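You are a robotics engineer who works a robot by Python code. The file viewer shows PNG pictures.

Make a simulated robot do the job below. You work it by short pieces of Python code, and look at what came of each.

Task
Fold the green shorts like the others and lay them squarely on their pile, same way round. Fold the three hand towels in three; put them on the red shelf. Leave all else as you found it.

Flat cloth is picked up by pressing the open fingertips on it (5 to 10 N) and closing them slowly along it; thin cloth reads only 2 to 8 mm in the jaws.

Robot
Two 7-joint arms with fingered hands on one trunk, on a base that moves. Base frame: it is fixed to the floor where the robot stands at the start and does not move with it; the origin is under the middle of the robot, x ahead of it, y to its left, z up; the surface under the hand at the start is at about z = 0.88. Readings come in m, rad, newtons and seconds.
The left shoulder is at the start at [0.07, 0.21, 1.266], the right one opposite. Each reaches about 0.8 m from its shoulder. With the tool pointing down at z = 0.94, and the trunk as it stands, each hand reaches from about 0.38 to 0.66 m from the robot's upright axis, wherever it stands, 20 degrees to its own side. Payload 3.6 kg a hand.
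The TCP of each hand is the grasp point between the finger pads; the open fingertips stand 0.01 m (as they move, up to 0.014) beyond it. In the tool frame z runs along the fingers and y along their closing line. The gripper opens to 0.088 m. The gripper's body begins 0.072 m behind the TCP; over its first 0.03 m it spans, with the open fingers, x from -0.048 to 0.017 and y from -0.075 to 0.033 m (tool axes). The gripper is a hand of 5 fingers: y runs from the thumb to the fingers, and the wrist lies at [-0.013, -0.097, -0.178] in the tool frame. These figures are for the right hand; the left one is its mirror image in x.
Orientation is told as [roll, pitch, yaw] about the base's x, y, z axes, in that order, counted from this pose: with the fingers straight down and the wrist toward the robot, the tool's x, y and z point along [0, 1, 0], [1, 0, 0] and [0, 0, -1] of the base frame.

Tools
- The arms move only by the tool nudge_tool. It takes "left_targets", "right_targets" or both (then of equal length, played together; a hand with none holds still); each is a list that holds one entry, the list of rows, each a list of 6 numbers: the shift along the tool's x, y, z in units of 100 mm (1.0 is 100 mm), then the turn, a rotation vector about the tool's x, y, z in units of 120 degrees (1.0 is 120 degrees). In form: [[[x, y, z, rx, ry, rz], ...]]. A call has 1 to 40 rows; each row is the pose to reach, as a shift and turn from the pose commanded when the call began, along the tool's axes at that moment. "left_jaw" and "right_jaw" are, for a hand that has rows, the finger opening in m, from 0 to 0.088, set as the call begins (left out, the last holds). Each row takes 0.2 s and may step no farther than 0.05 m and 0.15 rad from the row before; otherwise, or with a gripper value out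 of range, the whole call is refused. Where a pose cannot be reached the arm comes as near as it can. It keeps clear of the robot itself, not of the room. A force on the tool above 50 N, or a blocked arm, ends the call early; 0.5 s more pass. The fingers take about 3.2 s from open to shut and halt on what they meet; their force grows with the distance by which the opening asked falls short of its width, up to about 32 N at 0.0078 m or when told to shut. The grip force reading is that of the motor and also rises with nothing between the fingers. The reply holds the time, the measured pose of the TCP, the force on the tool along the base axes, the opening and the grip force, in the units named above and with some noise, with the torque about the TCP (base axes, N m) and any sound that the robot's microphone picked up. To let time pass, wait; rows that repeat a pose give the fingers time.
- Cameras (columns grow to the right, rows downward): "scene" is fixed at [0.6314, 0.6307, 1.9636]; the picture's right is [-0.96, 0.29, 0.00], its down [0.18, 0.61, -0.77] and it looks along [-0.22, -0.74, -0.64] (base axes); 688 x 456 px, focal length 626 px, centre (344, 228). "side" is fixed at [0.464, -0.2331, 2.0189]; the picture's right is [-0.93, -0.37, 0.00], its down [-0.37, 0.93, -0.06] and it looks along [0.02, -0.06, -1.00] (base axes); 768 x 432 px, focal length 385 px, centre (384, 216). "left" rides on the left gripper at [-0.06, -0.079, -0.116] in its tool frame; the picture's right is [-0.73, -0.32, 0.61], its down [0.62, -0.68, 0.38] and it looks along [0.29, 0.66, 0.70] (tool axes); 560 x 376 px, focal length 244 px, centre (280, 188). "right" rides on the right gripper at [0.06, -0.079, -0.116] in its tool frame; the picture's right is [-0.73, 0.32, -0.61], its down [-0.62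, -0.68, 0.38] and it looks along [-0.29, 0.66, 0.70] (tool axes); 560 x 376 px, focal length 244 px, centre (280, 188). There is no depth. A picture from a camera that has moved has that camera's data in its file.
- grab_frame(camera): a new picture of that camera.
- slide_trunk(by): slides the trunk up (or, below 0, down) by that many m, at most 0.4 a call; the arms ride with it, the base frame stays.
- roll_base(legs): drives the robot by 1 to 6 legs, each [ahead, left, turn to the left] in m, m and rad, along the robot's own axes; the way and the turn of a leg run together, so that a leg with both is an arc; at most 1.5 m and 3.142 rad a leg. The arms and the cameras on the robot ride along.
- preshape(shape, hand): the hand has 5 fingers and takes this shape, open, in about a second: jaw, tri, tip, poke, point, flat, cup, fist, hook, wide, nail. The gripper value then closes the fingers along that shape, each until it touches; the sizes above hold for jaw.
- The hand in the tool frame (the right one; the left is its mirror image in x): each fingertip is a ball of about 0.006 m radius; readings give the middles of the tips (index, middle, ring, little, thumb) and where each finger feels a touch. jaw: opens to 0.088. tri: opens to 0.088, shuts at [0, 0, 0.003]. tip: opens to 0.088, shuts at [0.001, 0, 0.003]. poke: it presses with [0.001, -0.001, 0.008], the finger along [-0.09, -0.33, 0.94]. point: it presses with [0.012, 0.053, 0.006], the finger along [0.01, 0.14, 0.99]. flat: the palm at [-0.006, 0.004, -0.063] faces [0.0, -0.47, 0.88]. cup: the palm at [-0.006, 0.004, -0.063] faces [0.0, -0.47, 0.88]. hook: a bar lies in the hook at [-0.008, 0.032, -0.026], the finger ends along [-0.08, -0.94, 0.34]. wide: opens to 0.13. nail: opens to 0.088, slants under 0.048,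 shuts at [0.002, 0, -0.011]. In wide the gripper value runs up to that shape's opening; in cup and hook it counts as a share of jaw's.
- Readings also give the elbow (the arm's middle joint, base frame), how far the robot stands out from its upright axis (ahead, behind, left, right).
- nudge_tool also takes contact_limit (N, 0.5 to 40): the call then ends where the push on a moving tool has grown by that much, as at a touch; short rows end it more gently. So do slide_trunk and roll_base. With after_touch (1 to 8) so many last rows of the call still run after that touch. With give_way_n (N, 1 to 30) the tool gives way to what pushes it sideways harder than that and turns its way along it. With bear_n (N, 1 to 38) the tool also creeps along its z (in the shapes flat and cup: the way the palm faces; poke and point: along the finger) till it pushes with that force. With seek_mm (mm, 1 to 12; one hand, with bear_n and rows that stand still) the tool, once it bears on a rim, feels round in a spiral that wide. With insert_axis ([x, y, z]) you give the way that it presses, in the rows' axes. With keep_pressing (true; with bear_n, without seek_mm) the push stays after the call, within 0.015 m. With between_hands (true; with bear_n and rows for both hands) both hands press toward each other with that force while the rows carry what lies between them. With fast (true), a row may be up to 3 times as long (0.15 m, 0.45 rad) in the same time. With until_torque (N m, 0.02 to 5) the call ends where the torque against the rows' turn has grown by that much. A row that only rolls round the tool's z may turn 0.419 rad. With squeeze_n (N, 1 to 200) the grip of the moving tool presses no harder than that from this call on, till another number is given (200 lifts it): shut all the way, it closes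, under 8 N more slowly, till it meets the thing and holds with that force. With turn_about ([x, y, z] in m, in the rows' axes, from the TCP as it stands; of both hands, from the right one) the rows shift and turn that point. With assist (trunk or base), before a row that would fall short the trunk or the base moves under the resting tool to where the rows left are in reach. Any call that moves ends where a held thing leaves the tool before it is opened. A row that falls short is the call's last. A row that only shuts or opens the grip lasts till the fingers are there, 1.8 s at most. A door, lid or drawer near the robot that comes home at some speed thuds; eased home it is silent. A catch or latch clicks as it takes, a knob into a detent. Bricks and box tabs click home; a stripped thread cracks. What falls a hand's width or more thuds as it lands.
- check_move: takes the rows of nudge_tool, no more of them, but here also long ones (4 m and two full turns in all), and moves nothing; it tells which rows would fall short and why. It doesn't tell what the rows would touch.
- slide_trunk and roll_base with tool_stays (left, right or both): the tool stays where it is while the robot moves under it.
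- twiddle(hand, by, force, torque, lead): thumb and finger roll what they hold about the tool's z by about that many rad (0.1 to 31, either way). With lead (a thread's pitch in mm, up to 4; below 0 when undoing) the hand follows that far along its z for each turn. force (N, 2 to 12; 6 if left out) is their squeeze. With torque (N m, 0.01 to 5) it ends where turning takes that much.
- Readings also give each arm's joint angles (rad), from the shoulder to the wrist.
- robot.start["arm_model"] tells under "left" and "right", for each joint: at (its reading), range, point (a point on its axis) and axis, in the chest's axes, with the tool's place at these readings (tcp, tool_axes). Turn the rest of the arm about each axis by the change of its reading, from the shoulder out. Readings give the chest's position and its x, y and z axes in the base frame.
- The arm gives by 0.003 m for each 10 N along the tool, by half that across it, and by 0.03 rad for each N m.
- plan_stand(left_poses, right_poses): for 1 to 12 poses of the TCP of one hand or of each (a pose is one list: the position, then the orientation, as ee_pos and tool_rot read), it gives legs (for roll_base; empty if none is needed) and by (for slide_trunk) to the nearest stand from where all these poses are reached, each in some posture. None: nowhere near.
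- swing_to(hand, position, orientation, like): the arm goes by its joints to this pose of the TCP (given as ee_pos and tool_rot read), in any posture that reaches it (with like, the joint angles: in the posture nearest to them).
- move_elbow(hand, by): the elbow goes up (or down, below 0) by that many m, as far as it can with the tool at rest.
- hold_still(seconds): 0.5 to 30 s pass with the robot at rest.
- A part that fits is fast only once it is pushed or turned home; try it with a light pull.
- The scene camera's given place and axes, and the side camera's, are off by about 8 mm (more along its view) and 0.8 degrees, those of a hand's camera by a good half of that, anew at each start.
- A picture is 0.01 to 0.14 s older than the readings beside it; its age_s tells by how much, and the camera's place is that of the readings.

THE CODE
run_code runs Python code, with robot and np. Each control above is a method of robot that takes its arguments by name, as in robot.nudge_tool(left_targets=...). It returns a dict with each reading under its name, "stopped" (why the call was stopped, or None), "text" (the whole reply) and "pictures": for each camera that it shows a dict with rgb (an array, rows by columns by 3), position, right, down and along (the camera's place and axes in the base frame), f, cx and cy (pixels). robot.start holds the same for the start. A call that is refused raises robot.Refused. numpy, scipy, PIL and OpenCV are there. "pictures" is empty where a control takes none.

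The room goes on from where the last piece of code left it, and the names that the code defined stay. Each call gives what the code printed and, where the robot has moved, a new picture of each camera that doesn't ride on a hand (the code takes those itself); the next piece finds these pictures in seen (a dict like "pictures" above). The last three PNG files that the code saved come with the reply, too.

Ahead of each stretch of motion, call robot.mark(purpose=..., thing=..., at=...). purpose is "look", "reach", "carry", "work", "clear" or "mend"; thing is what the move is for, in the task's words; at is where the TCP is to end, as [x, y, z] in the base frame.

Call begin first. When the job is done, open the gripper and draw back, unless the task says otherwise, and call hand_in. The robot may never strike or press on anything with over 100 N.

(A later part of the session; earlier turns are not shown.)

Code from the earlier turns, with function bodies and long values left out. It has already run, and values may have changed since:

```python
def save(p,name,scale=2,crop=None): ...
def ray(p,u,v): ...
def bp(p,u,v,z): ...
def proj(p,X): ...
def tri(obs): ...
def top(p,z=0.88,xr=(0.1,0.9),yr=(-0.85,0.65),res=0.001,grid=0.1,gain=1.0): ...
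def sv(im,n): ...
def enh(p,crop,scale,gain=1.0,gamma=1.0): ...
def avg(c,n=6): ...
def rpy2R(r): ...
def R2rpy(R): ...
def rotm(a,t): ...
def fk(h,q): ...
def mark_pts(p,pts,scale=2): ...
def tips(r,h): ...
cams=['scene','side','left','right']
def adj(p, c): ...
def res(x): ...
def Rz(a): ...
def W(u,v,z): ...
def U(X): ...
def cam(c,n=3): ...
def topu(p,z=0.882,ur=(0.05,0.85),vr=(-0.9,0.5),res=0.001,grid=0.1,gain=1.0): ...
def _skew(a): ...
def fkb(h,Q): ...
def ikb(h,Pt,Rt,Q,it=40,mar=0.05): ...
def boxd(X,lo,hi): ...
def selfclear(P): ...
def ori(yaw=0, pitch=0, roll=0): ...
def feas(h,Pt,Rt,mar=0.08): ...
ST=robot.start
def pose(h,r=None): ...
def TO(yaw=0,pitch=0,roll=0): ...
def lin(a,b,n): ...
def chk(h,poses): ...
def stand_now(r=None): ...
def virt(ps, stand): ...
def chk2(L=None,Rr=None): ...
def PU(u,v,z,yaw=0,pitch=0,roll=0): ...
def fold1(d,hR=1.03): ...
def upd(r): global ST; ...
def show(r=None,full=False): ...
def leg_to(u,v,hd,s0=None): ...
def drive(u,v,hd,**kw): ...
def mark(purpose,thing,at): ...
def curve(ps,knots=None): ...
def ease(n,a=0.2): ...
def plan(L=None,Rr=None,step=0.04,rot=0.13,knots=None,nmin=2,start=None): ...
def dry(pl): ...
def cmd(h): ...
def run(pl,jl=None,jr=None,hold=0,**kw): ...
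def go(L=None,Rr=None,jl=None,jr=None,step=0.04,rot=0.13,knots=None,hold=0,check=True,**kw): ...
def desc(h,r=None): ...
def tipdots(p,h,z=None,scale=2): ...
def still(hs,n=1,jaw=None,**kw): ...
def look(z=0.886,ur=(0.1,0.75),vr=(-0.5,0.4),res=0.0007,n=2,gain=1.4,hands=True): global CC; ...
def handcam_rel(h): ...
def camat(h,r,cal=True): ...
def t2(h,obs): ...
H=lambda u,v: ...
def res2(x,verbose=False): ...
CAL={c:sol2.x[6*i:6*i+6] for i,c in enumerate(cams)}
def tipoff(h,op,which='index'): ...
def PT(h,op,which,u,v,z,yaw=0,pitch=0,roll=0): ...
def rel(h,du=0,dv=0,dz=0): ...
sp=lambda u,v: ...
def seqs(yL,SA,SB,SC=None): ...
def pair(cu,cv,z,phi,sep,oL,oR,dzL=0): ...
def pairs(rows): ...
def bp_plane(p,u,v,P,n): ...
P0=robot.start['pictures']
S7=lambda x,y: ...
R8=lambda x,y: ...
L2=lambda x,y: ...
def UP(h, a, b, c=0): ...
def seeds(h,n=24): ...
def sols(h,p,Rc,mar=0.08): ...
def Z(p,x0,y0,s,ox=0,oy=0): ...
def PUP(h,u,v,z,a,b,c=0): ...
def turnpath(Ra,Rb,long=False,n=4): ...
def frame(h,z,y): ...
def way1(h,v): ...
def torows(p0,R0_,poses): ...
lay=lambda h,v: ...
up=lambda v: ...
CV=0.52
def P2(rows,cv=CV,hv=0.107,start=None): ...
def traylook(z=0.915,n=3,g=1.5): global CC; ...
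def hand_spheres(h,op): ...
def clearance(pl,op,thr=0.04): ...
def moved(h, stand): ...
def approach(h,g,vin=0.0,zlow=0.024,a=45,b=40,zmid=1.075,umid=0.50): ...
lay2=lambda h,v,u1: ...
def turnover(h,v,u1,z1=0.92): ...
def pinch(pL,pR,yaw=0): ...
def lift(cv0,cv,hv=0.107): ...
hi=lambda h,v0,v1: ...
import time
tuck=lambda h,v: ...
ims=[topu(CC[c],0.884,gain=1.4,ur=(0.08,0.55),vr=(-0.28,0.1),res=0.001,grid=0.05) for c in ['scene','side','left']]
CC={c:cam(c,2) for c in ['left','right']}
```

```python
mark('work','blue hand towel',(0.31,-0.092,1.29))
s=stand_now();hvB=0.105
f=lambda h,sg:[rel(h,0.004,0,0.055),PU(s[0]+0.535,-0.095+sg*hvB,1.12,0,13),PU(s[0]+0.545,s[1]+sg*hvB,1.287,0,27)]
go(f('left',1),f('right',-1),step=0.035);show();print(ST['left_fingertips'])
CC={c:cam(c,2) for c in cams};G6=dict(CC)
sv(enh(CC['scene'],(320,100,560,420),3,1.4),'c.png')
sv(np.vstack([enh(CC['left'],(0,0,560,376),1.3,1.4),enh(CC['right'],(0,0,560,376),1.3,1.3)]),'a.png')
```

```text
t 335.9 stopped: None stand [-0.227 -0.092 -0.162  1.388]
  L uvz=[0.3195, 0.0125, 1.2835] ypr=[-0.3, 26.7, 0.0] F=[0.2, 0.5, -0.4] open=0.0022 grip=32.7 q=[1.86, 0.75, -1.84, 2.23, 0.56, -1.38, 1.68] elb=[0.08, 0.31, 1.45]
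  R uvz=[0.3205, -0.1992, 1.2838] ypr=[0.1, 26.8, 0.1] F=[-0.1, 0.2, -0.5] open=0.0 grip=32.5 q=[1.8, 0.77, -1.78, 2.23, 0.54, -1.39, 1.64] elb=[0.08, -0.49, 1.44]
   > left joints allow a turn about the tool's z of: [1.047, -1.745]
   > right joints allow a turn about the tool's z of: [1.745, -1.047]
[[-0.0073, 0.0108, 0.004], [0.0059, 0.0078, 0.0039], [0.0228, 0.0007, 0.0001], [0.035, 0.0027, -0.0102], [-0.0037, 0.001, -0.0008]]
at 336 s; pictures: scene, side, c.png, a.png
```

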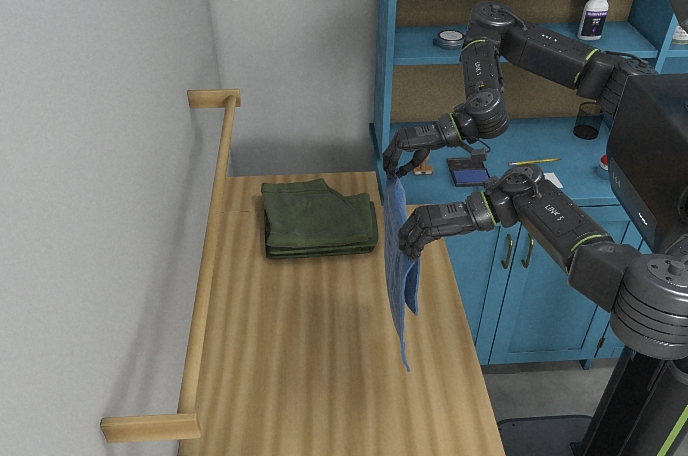

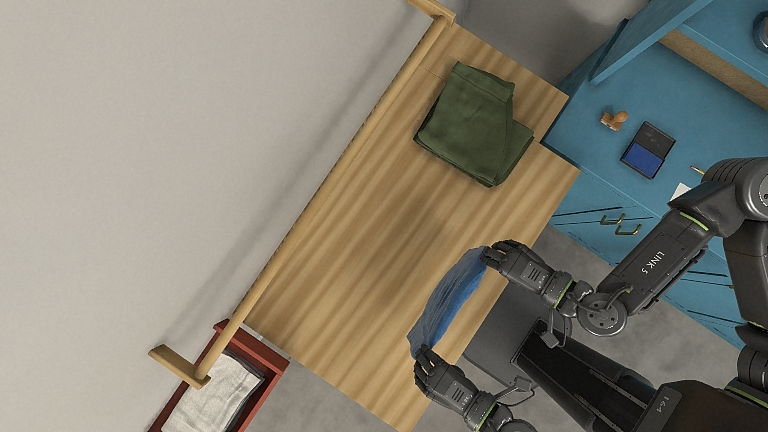

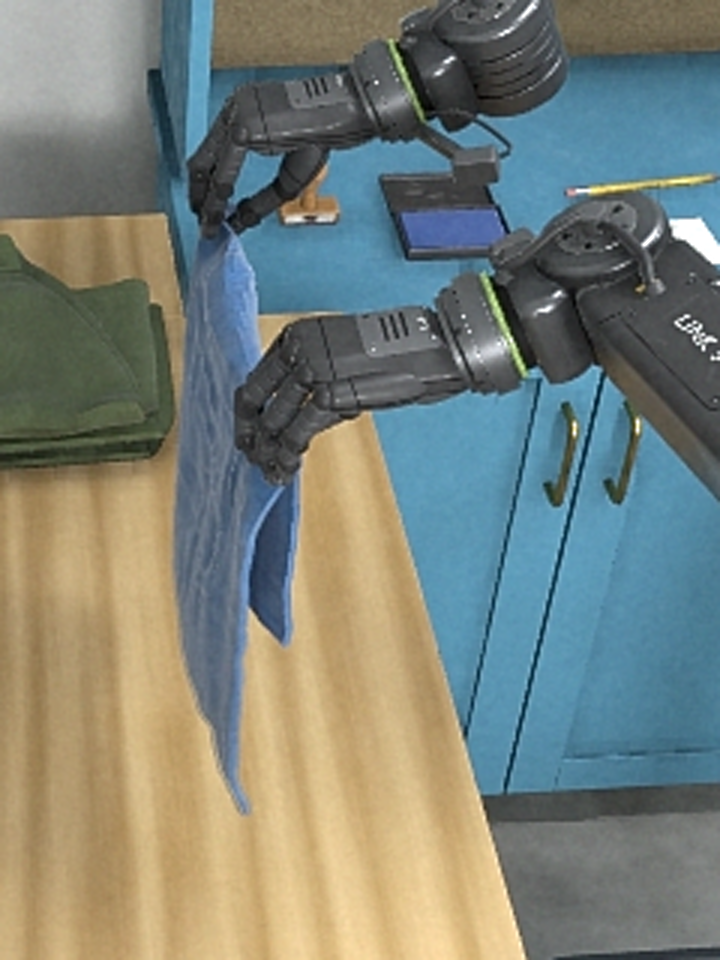

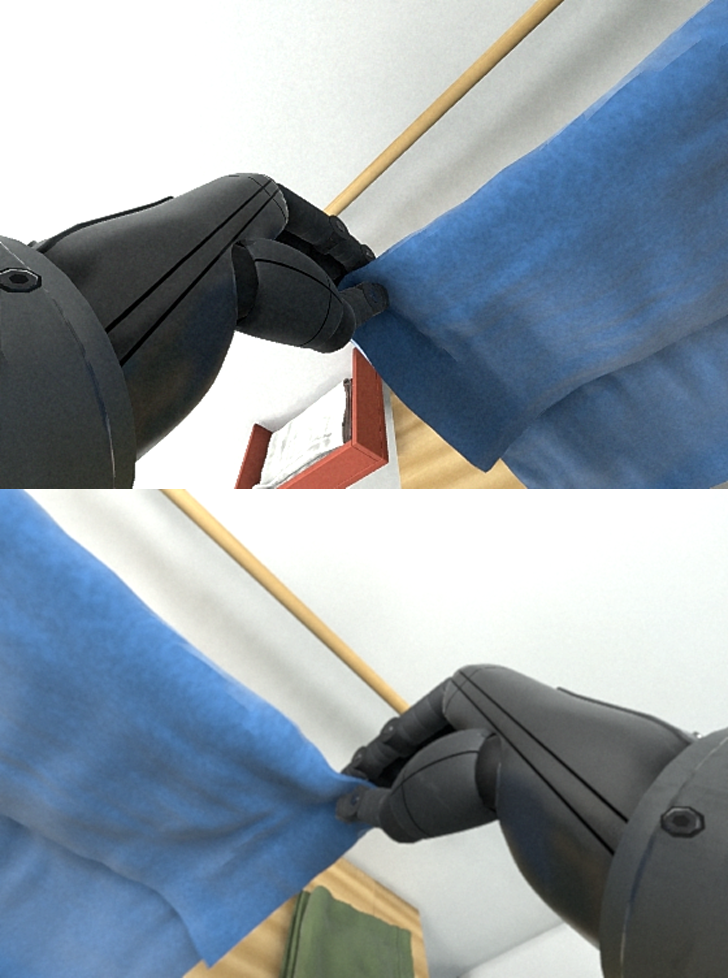

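```python
sc3=Z(CC['scene'],320,100,3)
for n,o in [('A L',sc3(288,646)),('B L',sc3(246,815))]:
    print(n,[U(bp_plane(*o,W(0,vv,0),W(0,1,0))).round(3) for vv in (0.036,0.043)])
mark('carry','blue hand towel',(0.585,CV,1.284))
drive(0.04,CV,0);show();print(ST['left_fingertips'])
time.sleep(1.0)
CC={c:cam(c,3) for c in ['side','left','right']}
sv(topu(CC['side'],0.997,gain=1.3,ur=(0.48,0.8),vr=(0.28,0.75),res=0.0005,grid=0.05),'b.png')
sv(np.vstack([enh(CC['left'],(0,0,560,376),1.3,1.2),enh(CC['right'],(0,0,560,376),1.3,1.1)]),'a.png')
```

```text
A L [array([0.308, 0.036, 1.147]), array([0.31 , 0.043, 1.155])]
B L [array([0.324, 0.036, 0.988]), array([0.325, 0.043, 0.997])]
t 340.9 stopped: None stand [0.042 0.527 0.926 1.388]
  L uvz=[0.5799, 0.6364, 1.2838] ypr=[0.6, 26.7, 0.1] F=[0.4, 0.7, 0.5] open=0.0022 grip=32.1 q=[1.86, 0.75, -1.84, 2.23, 0.56, -1.38, 1.68] elb=[0.34, 0.93, 1.45]
  R uvz=[0.5847, 0.4241, 1.2839] ypr=[0.9, 26.8, 0.1] F=[0.3, 0.2, -0.5] open=0.0 grip=31.8 q=[1.8, 0.77, -1.78, 2.23, 0.54, -1.39, 1.64] elb=[0.35, 0.12, 1.44]
[[-0.0073, 0.0108, 0.004], [0.0059, 0.0078, 0.0039], [0.0228, 0.0007, 0.0001], [0.035, 0.0027, -0.0102], [-0.0037, 0.001, -0.0008]]
at 342 s; pictures: scene, side, b.png, a.png
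```

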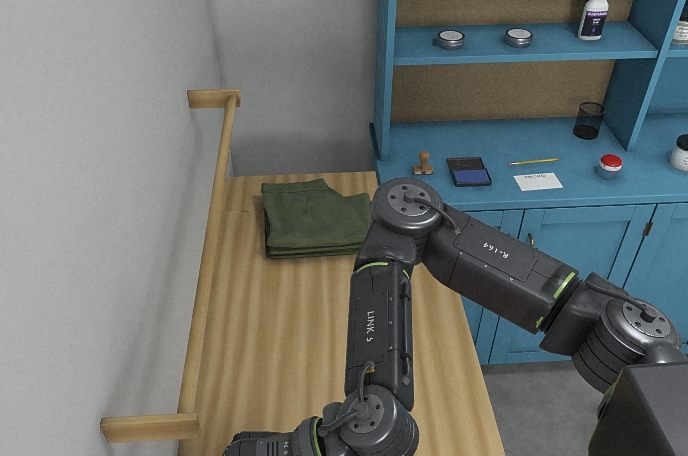

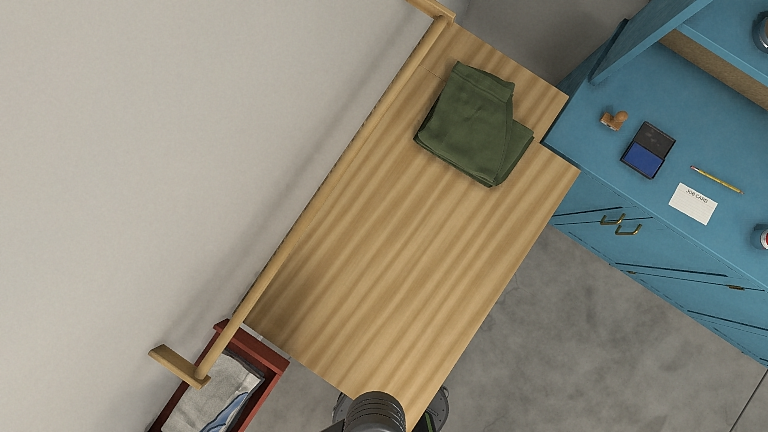

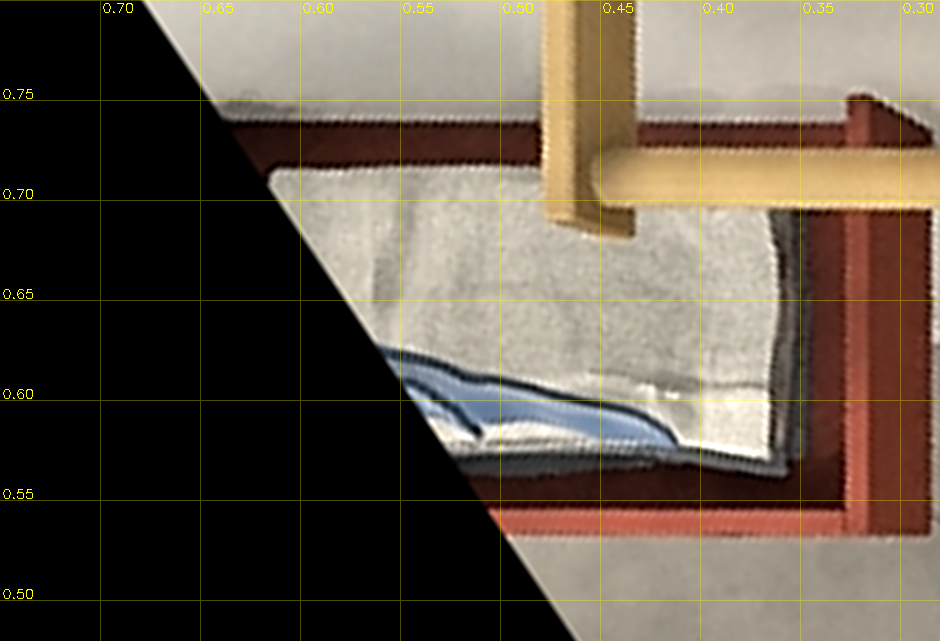

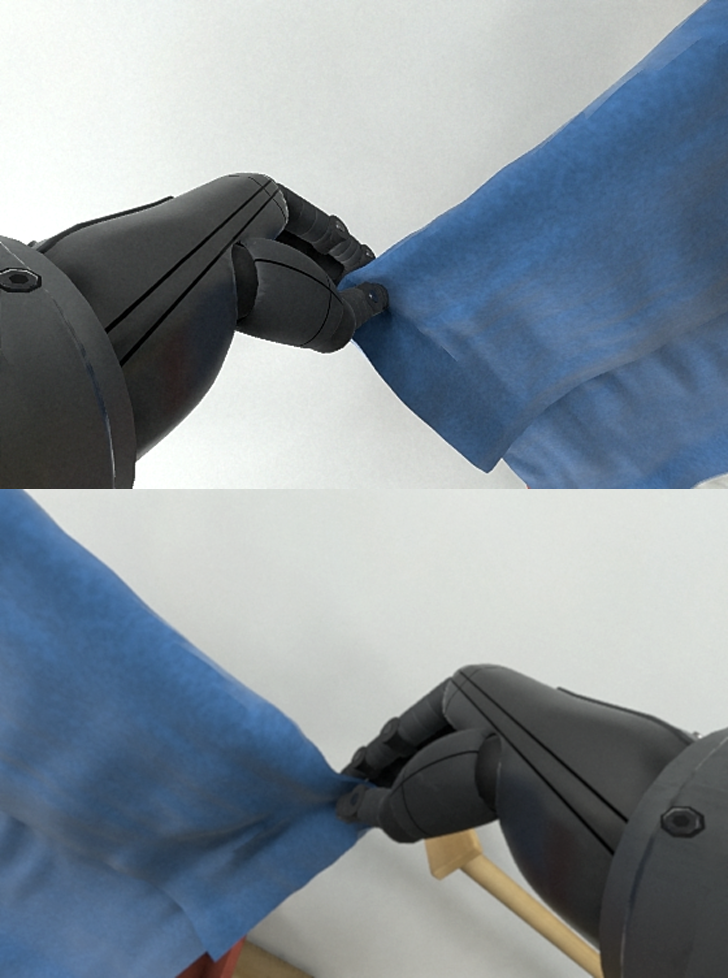

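```python
mark('work','blue hand towel',(0.731,0.516,1.091))
ph1=[(0.569,1.256,27),(0.577,1.228,29),(0.607,1.203,32),(0.67,1.148,37),(0.731,1.091,43)]
Lw,Rw=P2(ph1,cv=0.516,hv=0.105);go(Lw,Rw,step=0.02);show()
CC['side']=cam('side',4)
sv(topu(CC['side'],0.942,gain=1.3,ur=(0.48,0.8),vr=(0.3,0.77),res=0.0005,grid=0.05),'b.png')
```

```text
t 346.4 stopped: None stand [0.042 0.527 0.926 1.389]
  L uvz=[0.7315, 0.6206, 1.0906] ypr=[0.3, 42.8, -0.4] F=[-0.4, 0.9, 0.5] open=0.0022 grip=32.1 q=[1.36, 0.39, -2.03, 1.39, -0.24, -1.05, 2.13] elb=[0.39, 0.83, 1.32]
  R uvz=[0.7309, 0.4113, 1.0908] ypr=[0.2, 42.8, -0.3] F=[-0.8, 0.0, -0.4] open=0.0 grip=31.4 q=[1.33, 0.49, -1.98, 1.44, -0.28, -1.04, 2.09] elb=[0.39, 0.2, 1.31]
   > left joints allow a turn about the tool's z of: [5.934, -0.698]
   > right joints allow a turn about the tool's z of: [0.698, -5.76]
at 347 s; pictures: scene, side, b.png
```

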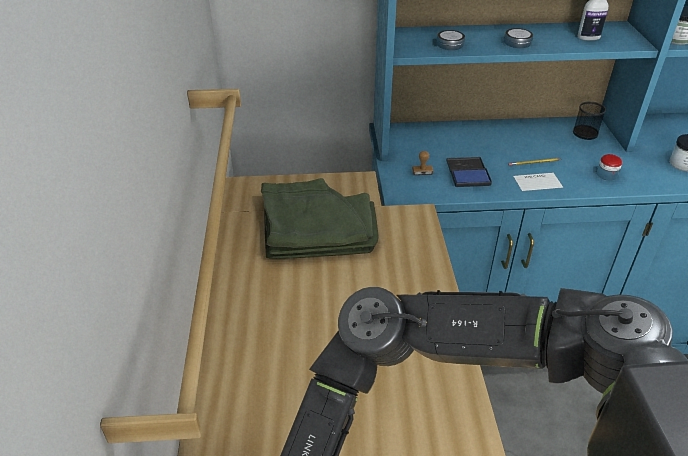

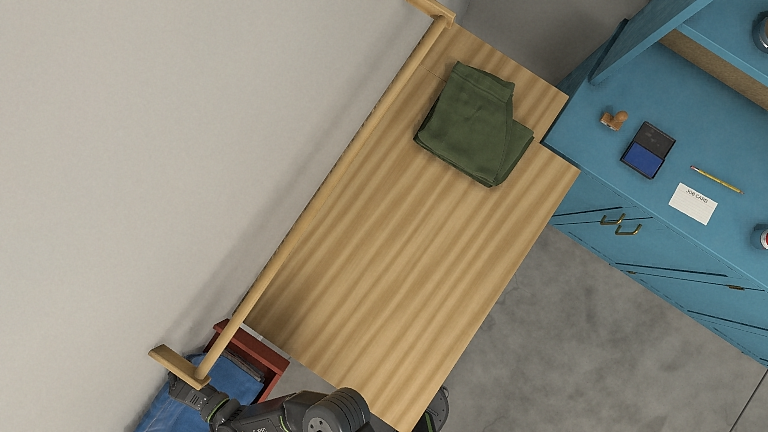

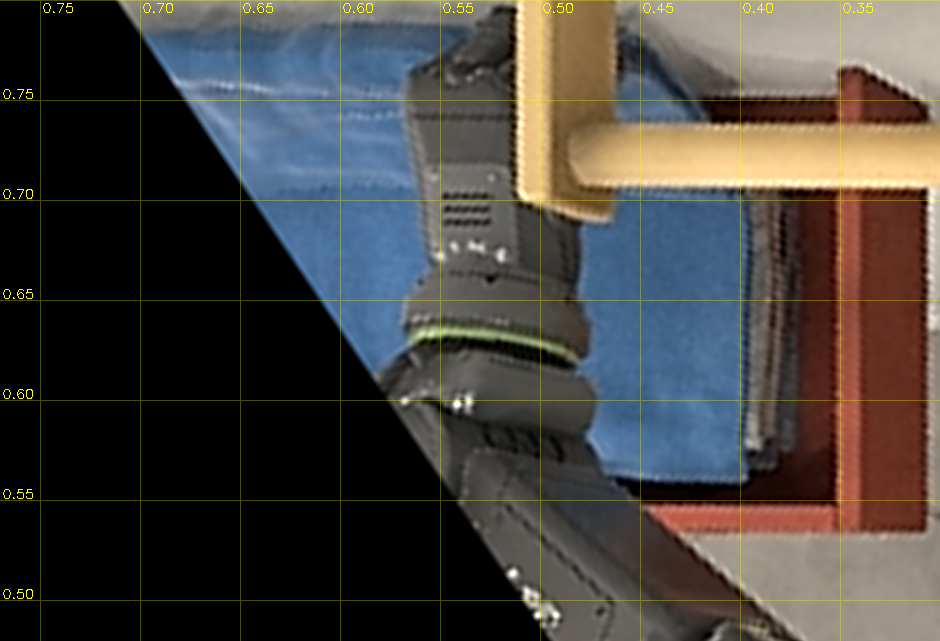

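```python
Lw,Rw=P2([(0.732,1.115,43)],cv=0.514,hv=0.105);go(Lw,Rw,step=0.015);show()
CC['side']=cam('side',4)
sv(topu(CC['side'],0.942,gain=1.3,ur=(0.48,0.8),vr=(0.3,0.77),res=0.0005,grid=0.05),'b.png')
```

```text
t 347.6 stopped: None stand [0.042 0.527 0.926 1.388]
  L uvz=[0.7317, 0.6194, 1.1155] ypr=[0.0, 43.2, 0.3] F=[-0.7, 0.8, -0.5] open=0.0022 grip=31.9 q=[1.42, 0.41, -2.04, 1.45, -0.19, -1.07, 2.09] elb=[0.39, 0.84, 1.33]
  R uvz=[0.732, 0.4092, 1.1145] ypr=[-0.3, 43.2, 0.4] F=[0.1, 0.6, -0.9] open=0.0 grip=31.8 q=[1.38, 0.52, -1.96, 1.5, -0.25, -1.04, 2.05] elb=[0.39, 0.19, 1.32]
   > left joints allow a turn about the tool's z of: [5.934, -0.698]
   > right joints allow a turn about the tool's z of: [0.698, -5.76]
at 348 s; pictures: scene, side, b.png
```

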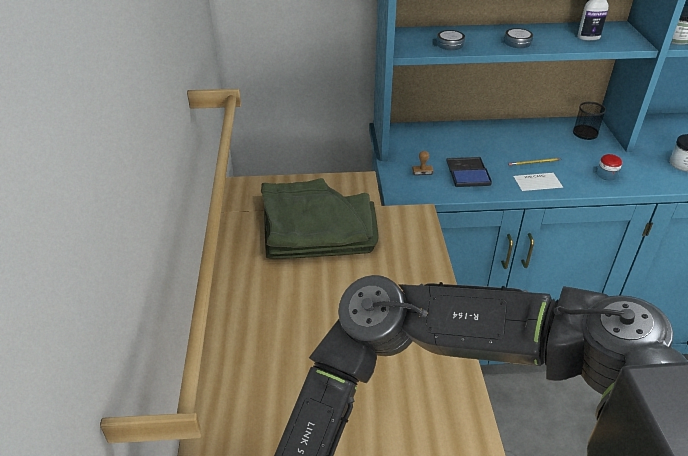

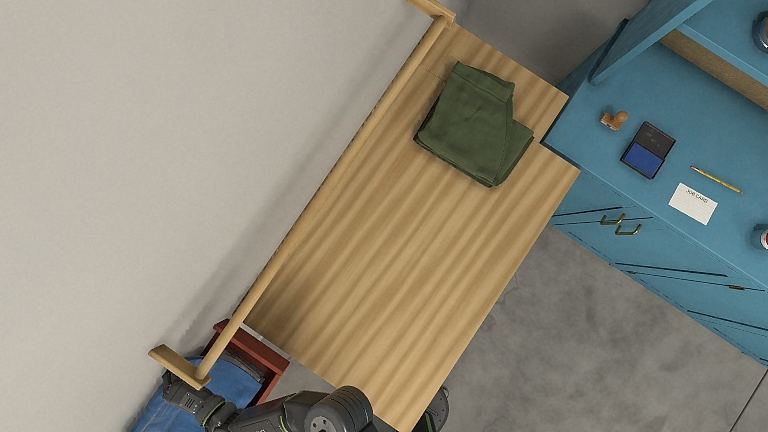

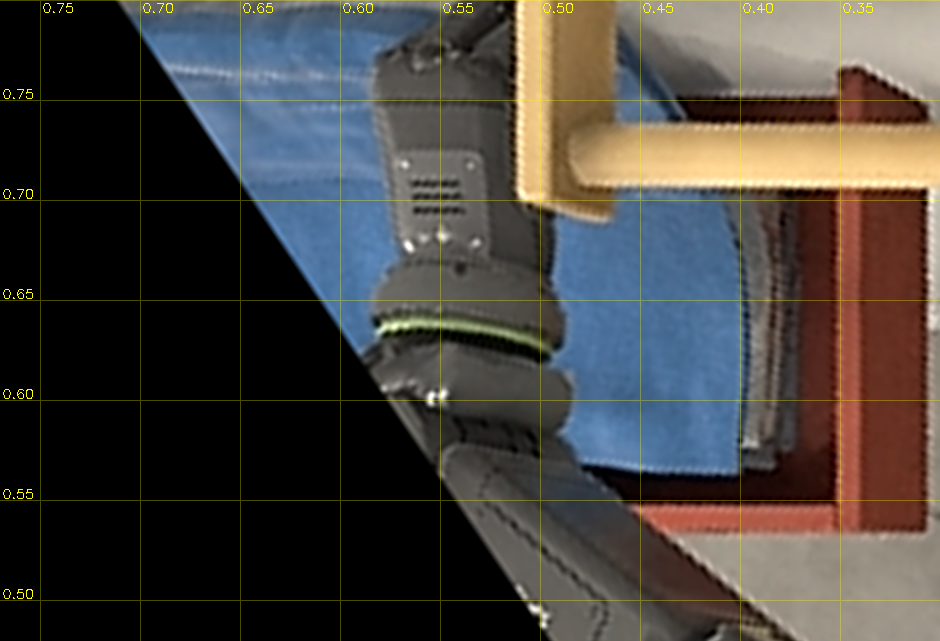

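```python
mark('work','blue hand towel',(0.589,0.514,0.976))
ph2=[(0.729,1.09,43),(0.722,1.075,41),(0.706,1.060,38),(0.673,1.036,31),(0.635,1.010,24),(0.602,0.986,20),(0.589,0.976,19)]
Lw,Rw=P2(ph2,cv=0.514,hv=0.105);pl=plan(Lw,Rw,step=0.018,rot=0.1);print(clearance(pl,0.0))
go(Lw,Rw,step=0.018,rot=0.1);show()
traylook(0.95,g=1.3)
```

```text
{('left', 'wall'): (0.01, 0), ('left', 'tray front'): (0.011, 13), ('right', 'wall'): (0.01, 0), ('right', 'tray front'): (0.011, 13), ('right', 'tray right'): (0.032, 13)}
t 351.1 stopped: None stand [0.042 0.527 0.926 1.39 ]
  L uvz=[0.5892, 0.6194, 0.9764] ypr=[-0.3, 19.1, 0.3] F=[0.1, 0.2, 1.4] open=0.0021 grip=31.8 q=[1.27, 0.47, -2.11, 1.69, 0.01, -1.13, 2.03] elb=[0.37, 0.86, 1.29]
  R uvz=[0.5895, 0.4081, 0.9769] ypr=[0.0, 18.9, -0.1] F=[0.4, -0.2, 0.5] open=0.0 grip=32.3 q=[1.24, 0.58, -2.07, 1.73, -0.03, -1.11, 2.0] elb=[0.37, 0.17, 1.29]
   > left joints allow a turn about the tool's z of: [6.109, -1.222]
   > right joints allow a turn about the tool's z of: [1.222, -5.934]
at 351 s; pictures: scene, side, a.png, b.png
```

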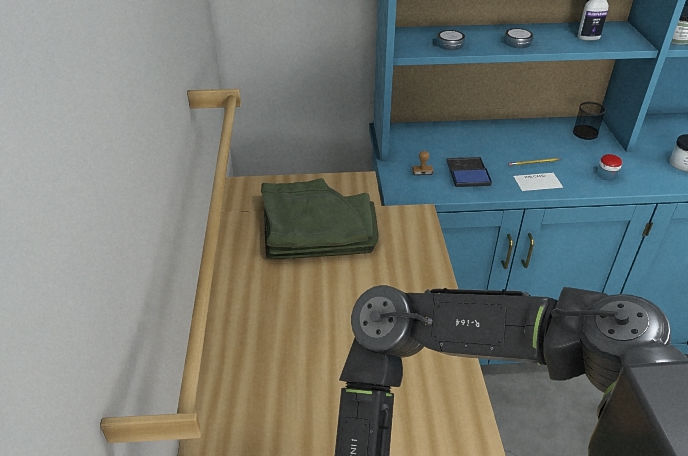

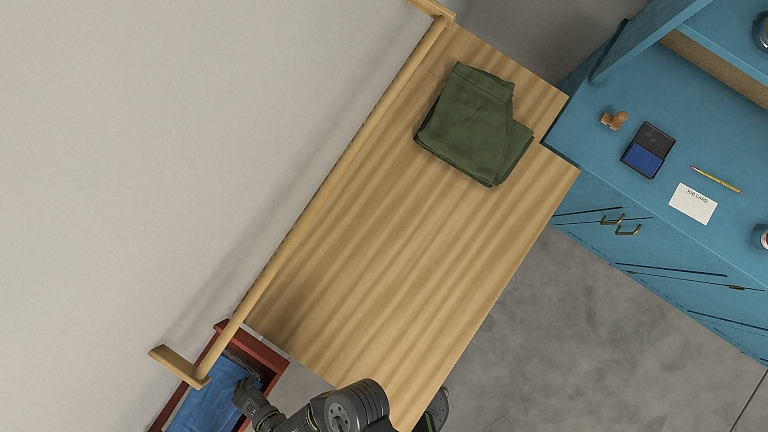

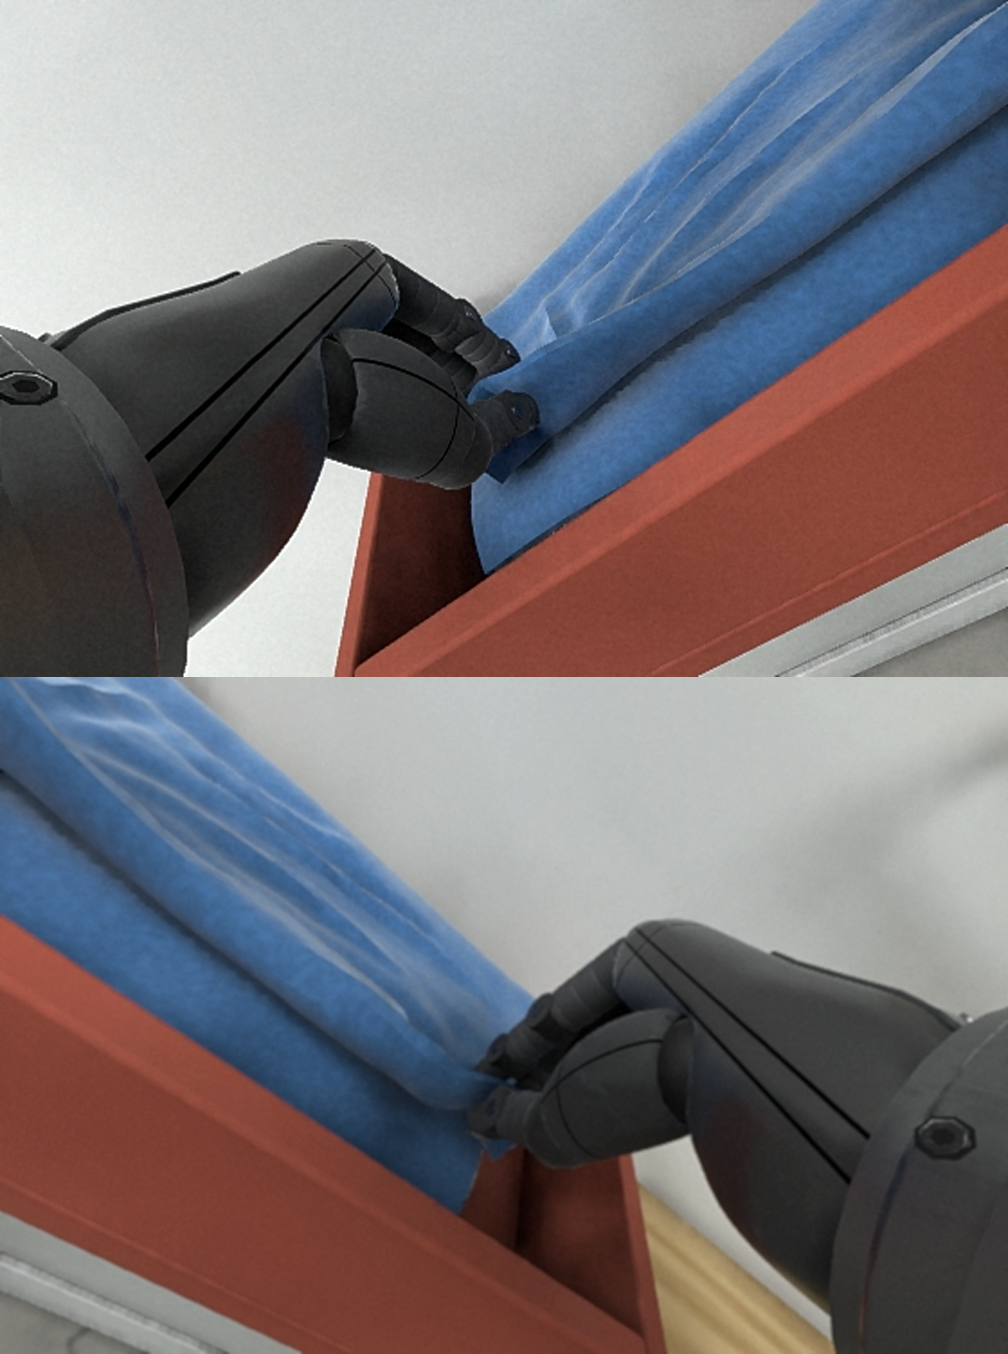

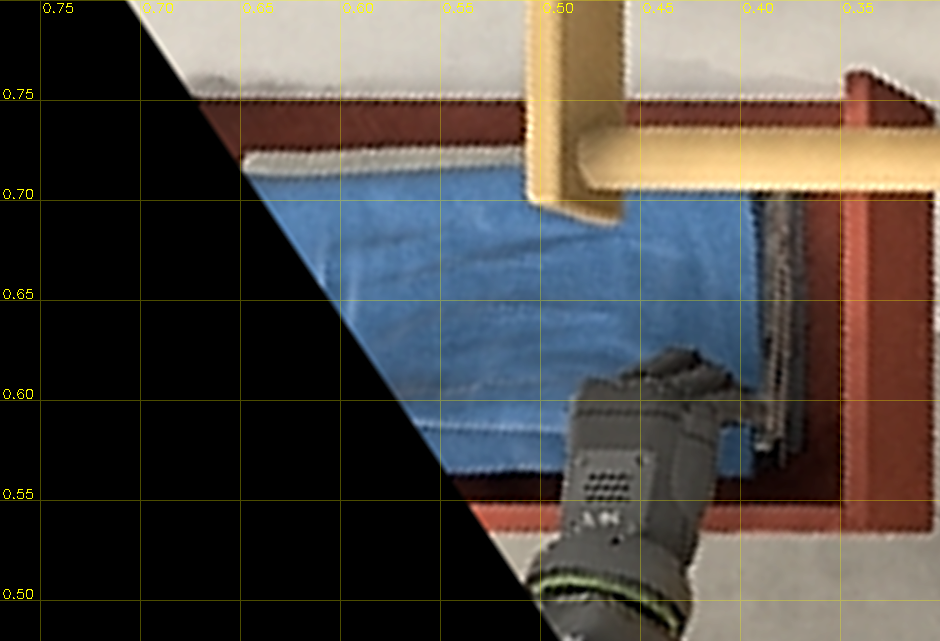

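```python
mark('clear','blue hand towel',(0.53,0.514,1.09))
Lw,Rw=P2([(0.583,0.979,17)],cv=0.514,hv=0.105);go(Lw,Rw,jl=0.026,jr=0.026,step=0.004,rot=0.07,hold=4);show()
Lw,Rw=P2([(0.58,1.015,14),(0.545,1.09,5)],cv=0.514,hv=0.11);go(Lw,Rw,jl=0.06,jr=0.06,step=0.03);show()
traylook(0.952,g=1.3)
```

```text
t 352.3 stopped: None stand [0.042 0.527 0.926 1.39 ]
  L uvz=[0.5826, 0.6193, 0.9785] ypr=[-0.1, 17.0, -0.4] F=[0.3, -0.2, 0.7] open=0.0279 grip=0.0 q=[1.28, 0.49, -2.11, 1.72, 0.06, -1.12, 2.01] elb=[0.37, 0.86, 1.3]
  R uvz=[0.5827, 0.4094, 0.9786] ypr=[-0.1, 17.0, 0.1] F=[0.2, -0.2, 0.2] open=0.0259 grip=0.0 q=[1.25, 0.59, -2.07, 1.76, 0.02, -1.11, 1.98] elb=[0.37, 0.17, 1.29]
   > left_mean force: [0.14, 0.06, 0.56]
   > right_mean force: [0.16, -0.1, 0.0]
   > left joints allow a turn about the tool's z of: [6.109, -1.396]
   > right joints allow a turn about the tool's z of: [1.222, -6.109]
t 354.0 stopped: None stand [0.042 0.527 0.926 1.389]
  L uvz=[0.5453, 0.6235, 1.0899] ypr=[0.3, 4.9, 0.4] F=[-0.0, -0.4, 0.0] open=0.058 grip=0.0 q=[1.6, 0.61, -2.05, 2.05, 0.57, -1.2, 1.78] elb=[0.37, 0.89, 1.38]
  R uvz=[0.545, 0.4041, 1.09] ypr=[0.0, 5.0, 0.1] F=[0.1, 0.1, -0.4] open=0.0595 grip=0.1 q=[1.56, 0.74, -2.01, 2.1, 0.53, -1.19, 1.73] elb=[0.36, 0.13, 1.37]
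   > left joints allow a turn about the tool's z of: [1.047, -1.92]
   > right joints allow a turn about the tool's z of: [1.92, -1.047]
at 354 s; pictures: scene, side, a.png, b.png
```

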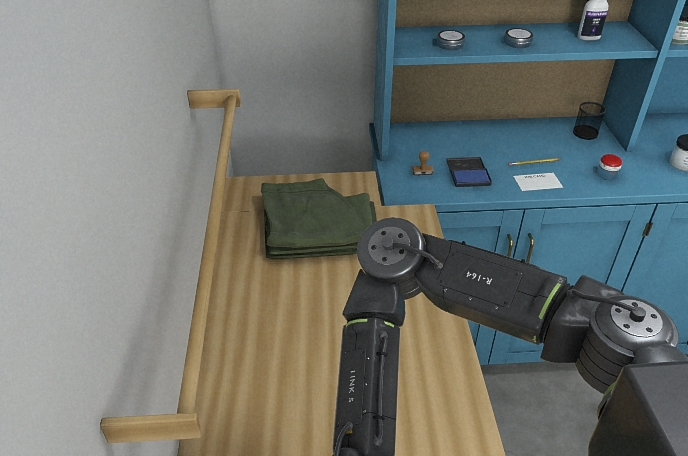

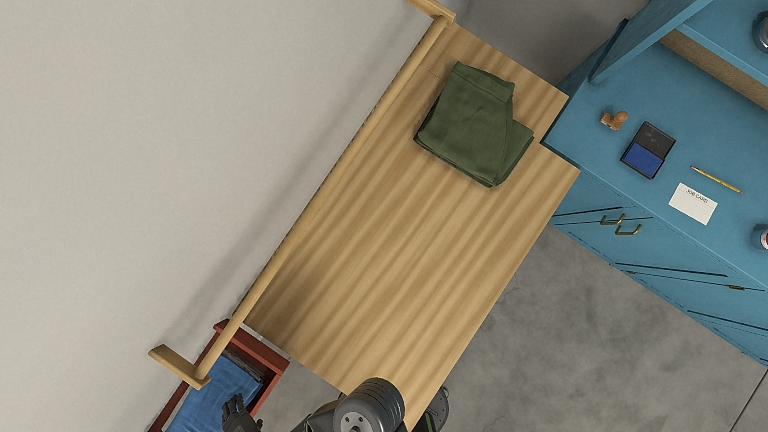

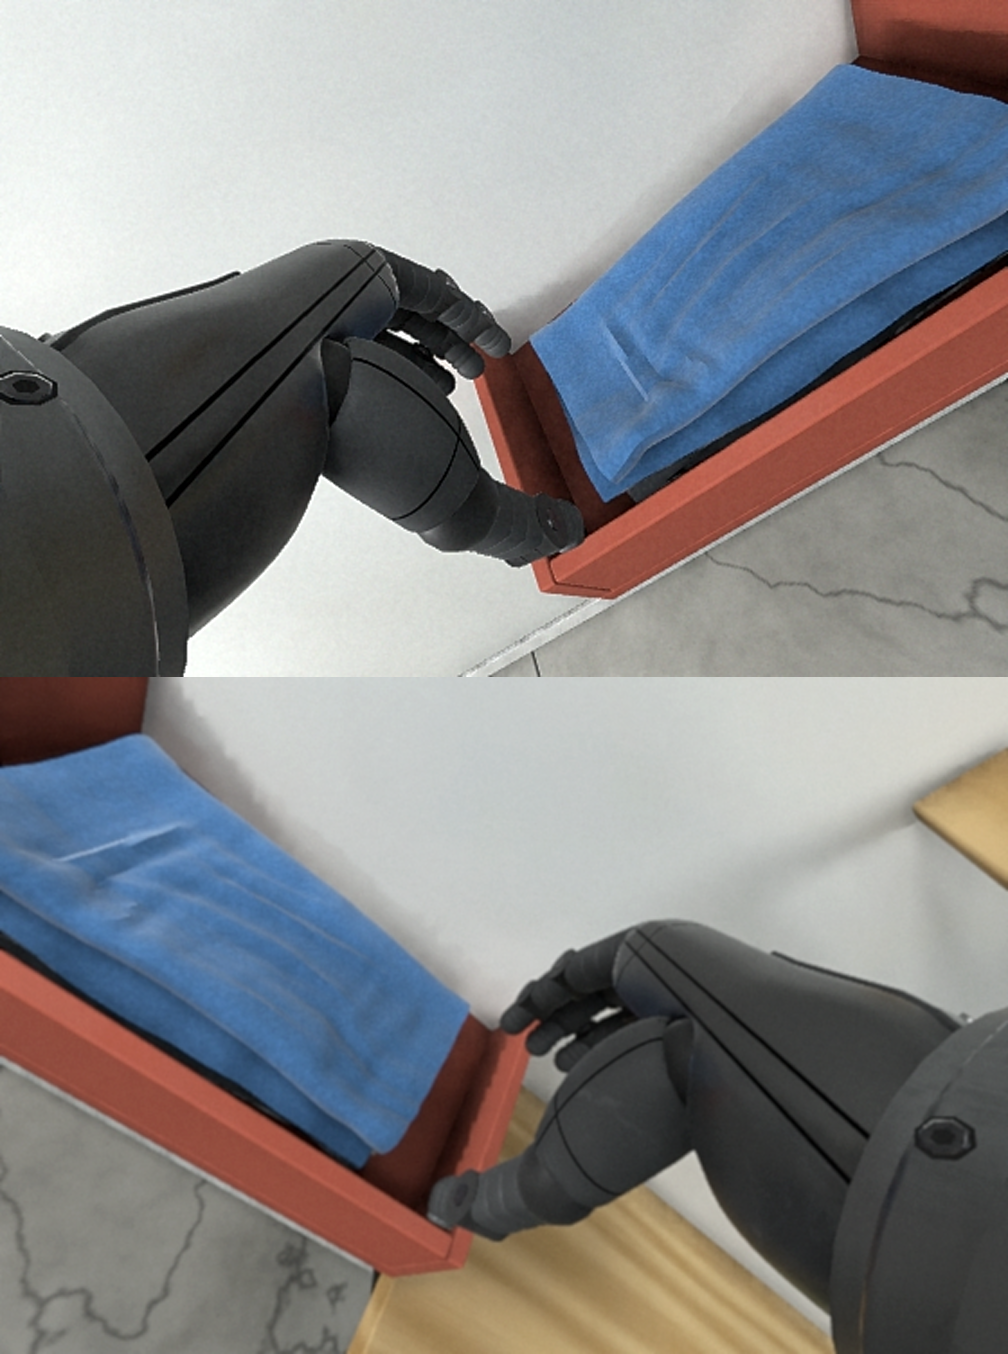

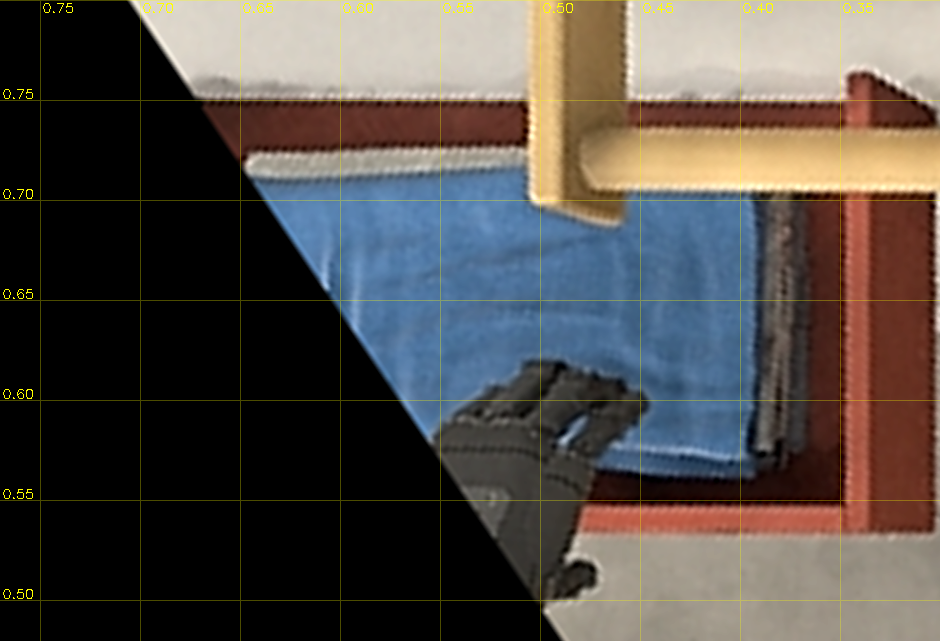

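```python
l18=Z(CC['left'],0,0,1.8);r18=Z(CC['right'],0,0,1.8,0,677)
for n,o in [('far L',[l18(530,338),r18(143,734)]),('far R',[l18(845,64),r18(470,1006)])]:
    X,e=tri(o);print(n,U(X).round(3),np.round(e,4))
for n,o,z in [('top near L',l18(620,480),0.955),('hem L',l18(605,502),0.942),('top near R',r18(388,1152),0.955),('hem R',r18(360,1167),0.942)]: print(n,U(bp(*o,z)).round(3))
sdn=cam('side',6);sd0=adj(P0['side'],CAL['side'])
sv(np.hstack([topu(sd0,0.915,gain=2.0,ur=(0.25,0.68),vr=(-0.76,-0.34),res=0.0006,grid=0.05),topu(sdn,0.925,gain=2.0,ur=(0.25,0.68),vr=(-0.76,-0.34),res=0.0006,grid=0.05)]),'a.png')
scn=cam('scene',6)
sv(np.hstack([enh(P0['scene'],(245,165,395,275),5,1.9),enh(G6['scene'],(245,165,395,275),5,1.9)]),'b.png')
sv(np.vstack([enh(P0['scene'],(360,0,688,260),2.2,1.1),enh(scn,(360,0,688,260),2.2,1.1)]),'c.png')
```

```text
far L [0.699 0.652 0.966] [0.001 0.001]
far R [0.706 0.386 0.964] [0.0007 0.0007]
top near L [0.571 0.643 0.955]
hem L [0.57  0.663 0.942]
top near R [0.573 0.387 0.955]
hem R [0.562 0.394 0.942]
at 354 s; pictures: a.png, b.png, c.png
```

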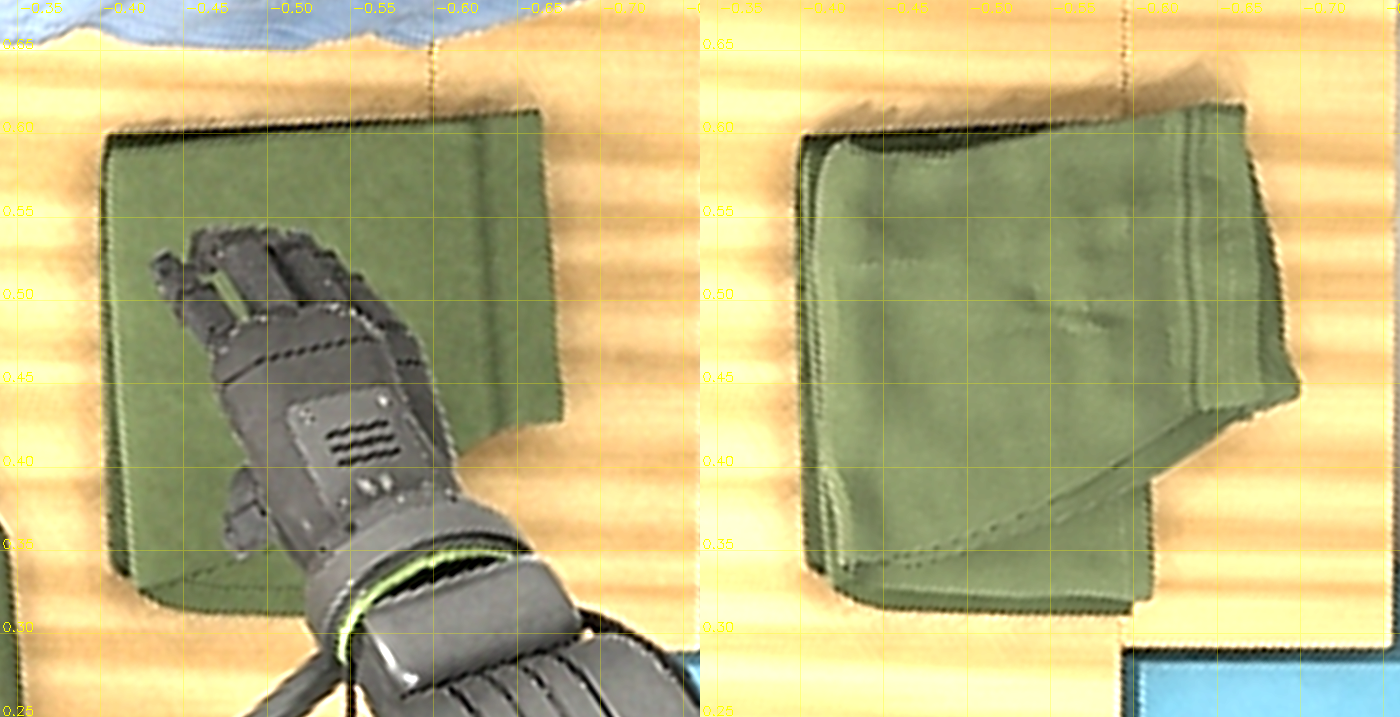

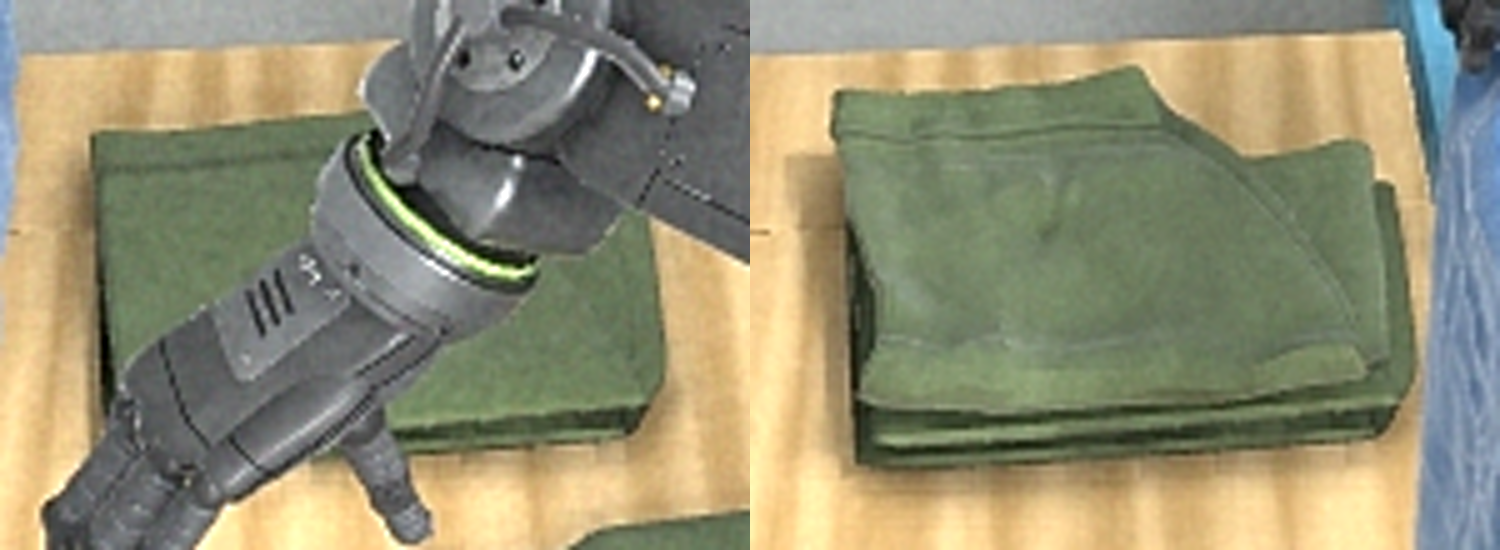

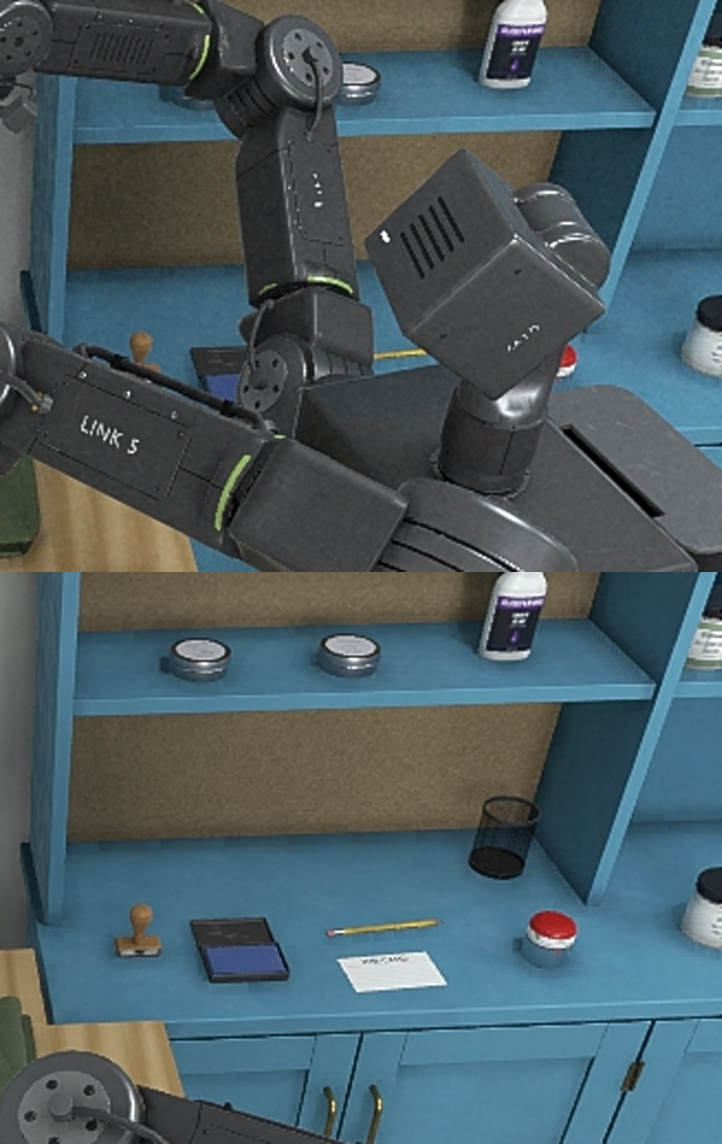

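```python
mark('clear','hand towels',(0.395,0.514,1.09))
upd(robot.roll_base(legs=[[-0.15,0,0]]));show()
CC={c:cam(c,3) for c in cams}
sv(np.vstack([enh(CC['left'],(0,0,560,376),1.6,1.2),enh(CC['right'],(0,0,560,376),1.6,1.05)]),'a.png')
sv(topu(CC['side'],0.95,gain=1.3,ur=(0.48,0.8),vr=(0.3,0.77),res=0.0005,grid=0.05),'b.png')
```

```text
t 355.8 stopped: None stand [-0.114  0.529  0.812  1.389]
  L uvz=[0.3931, 0.6213, 1.0912] ypr=[0.3, 5.0, 0.4] F=[0.2, -0.1, -0.1] open=0.058 grip=0.1 q=[1.6, 0.61, -2.05, 2.05, 0.57, -1.2, 1.78] elb=[0.22, 0.89, 1.38]
  R uvz=[0.3925, 0.4019, 1.0915] ypr=[-0.1, 5.2, 0.1] F=[0.2, 0.2, 0.1] open=0.0595 grip=0.0 q=[1.56, 0.74, -2.01, 2.1, 0.53, -1.19, 1.73] elb=[0.21, 0.13, 1.37]
at 356 s; pictures: scene, side, a.png, b.png
```

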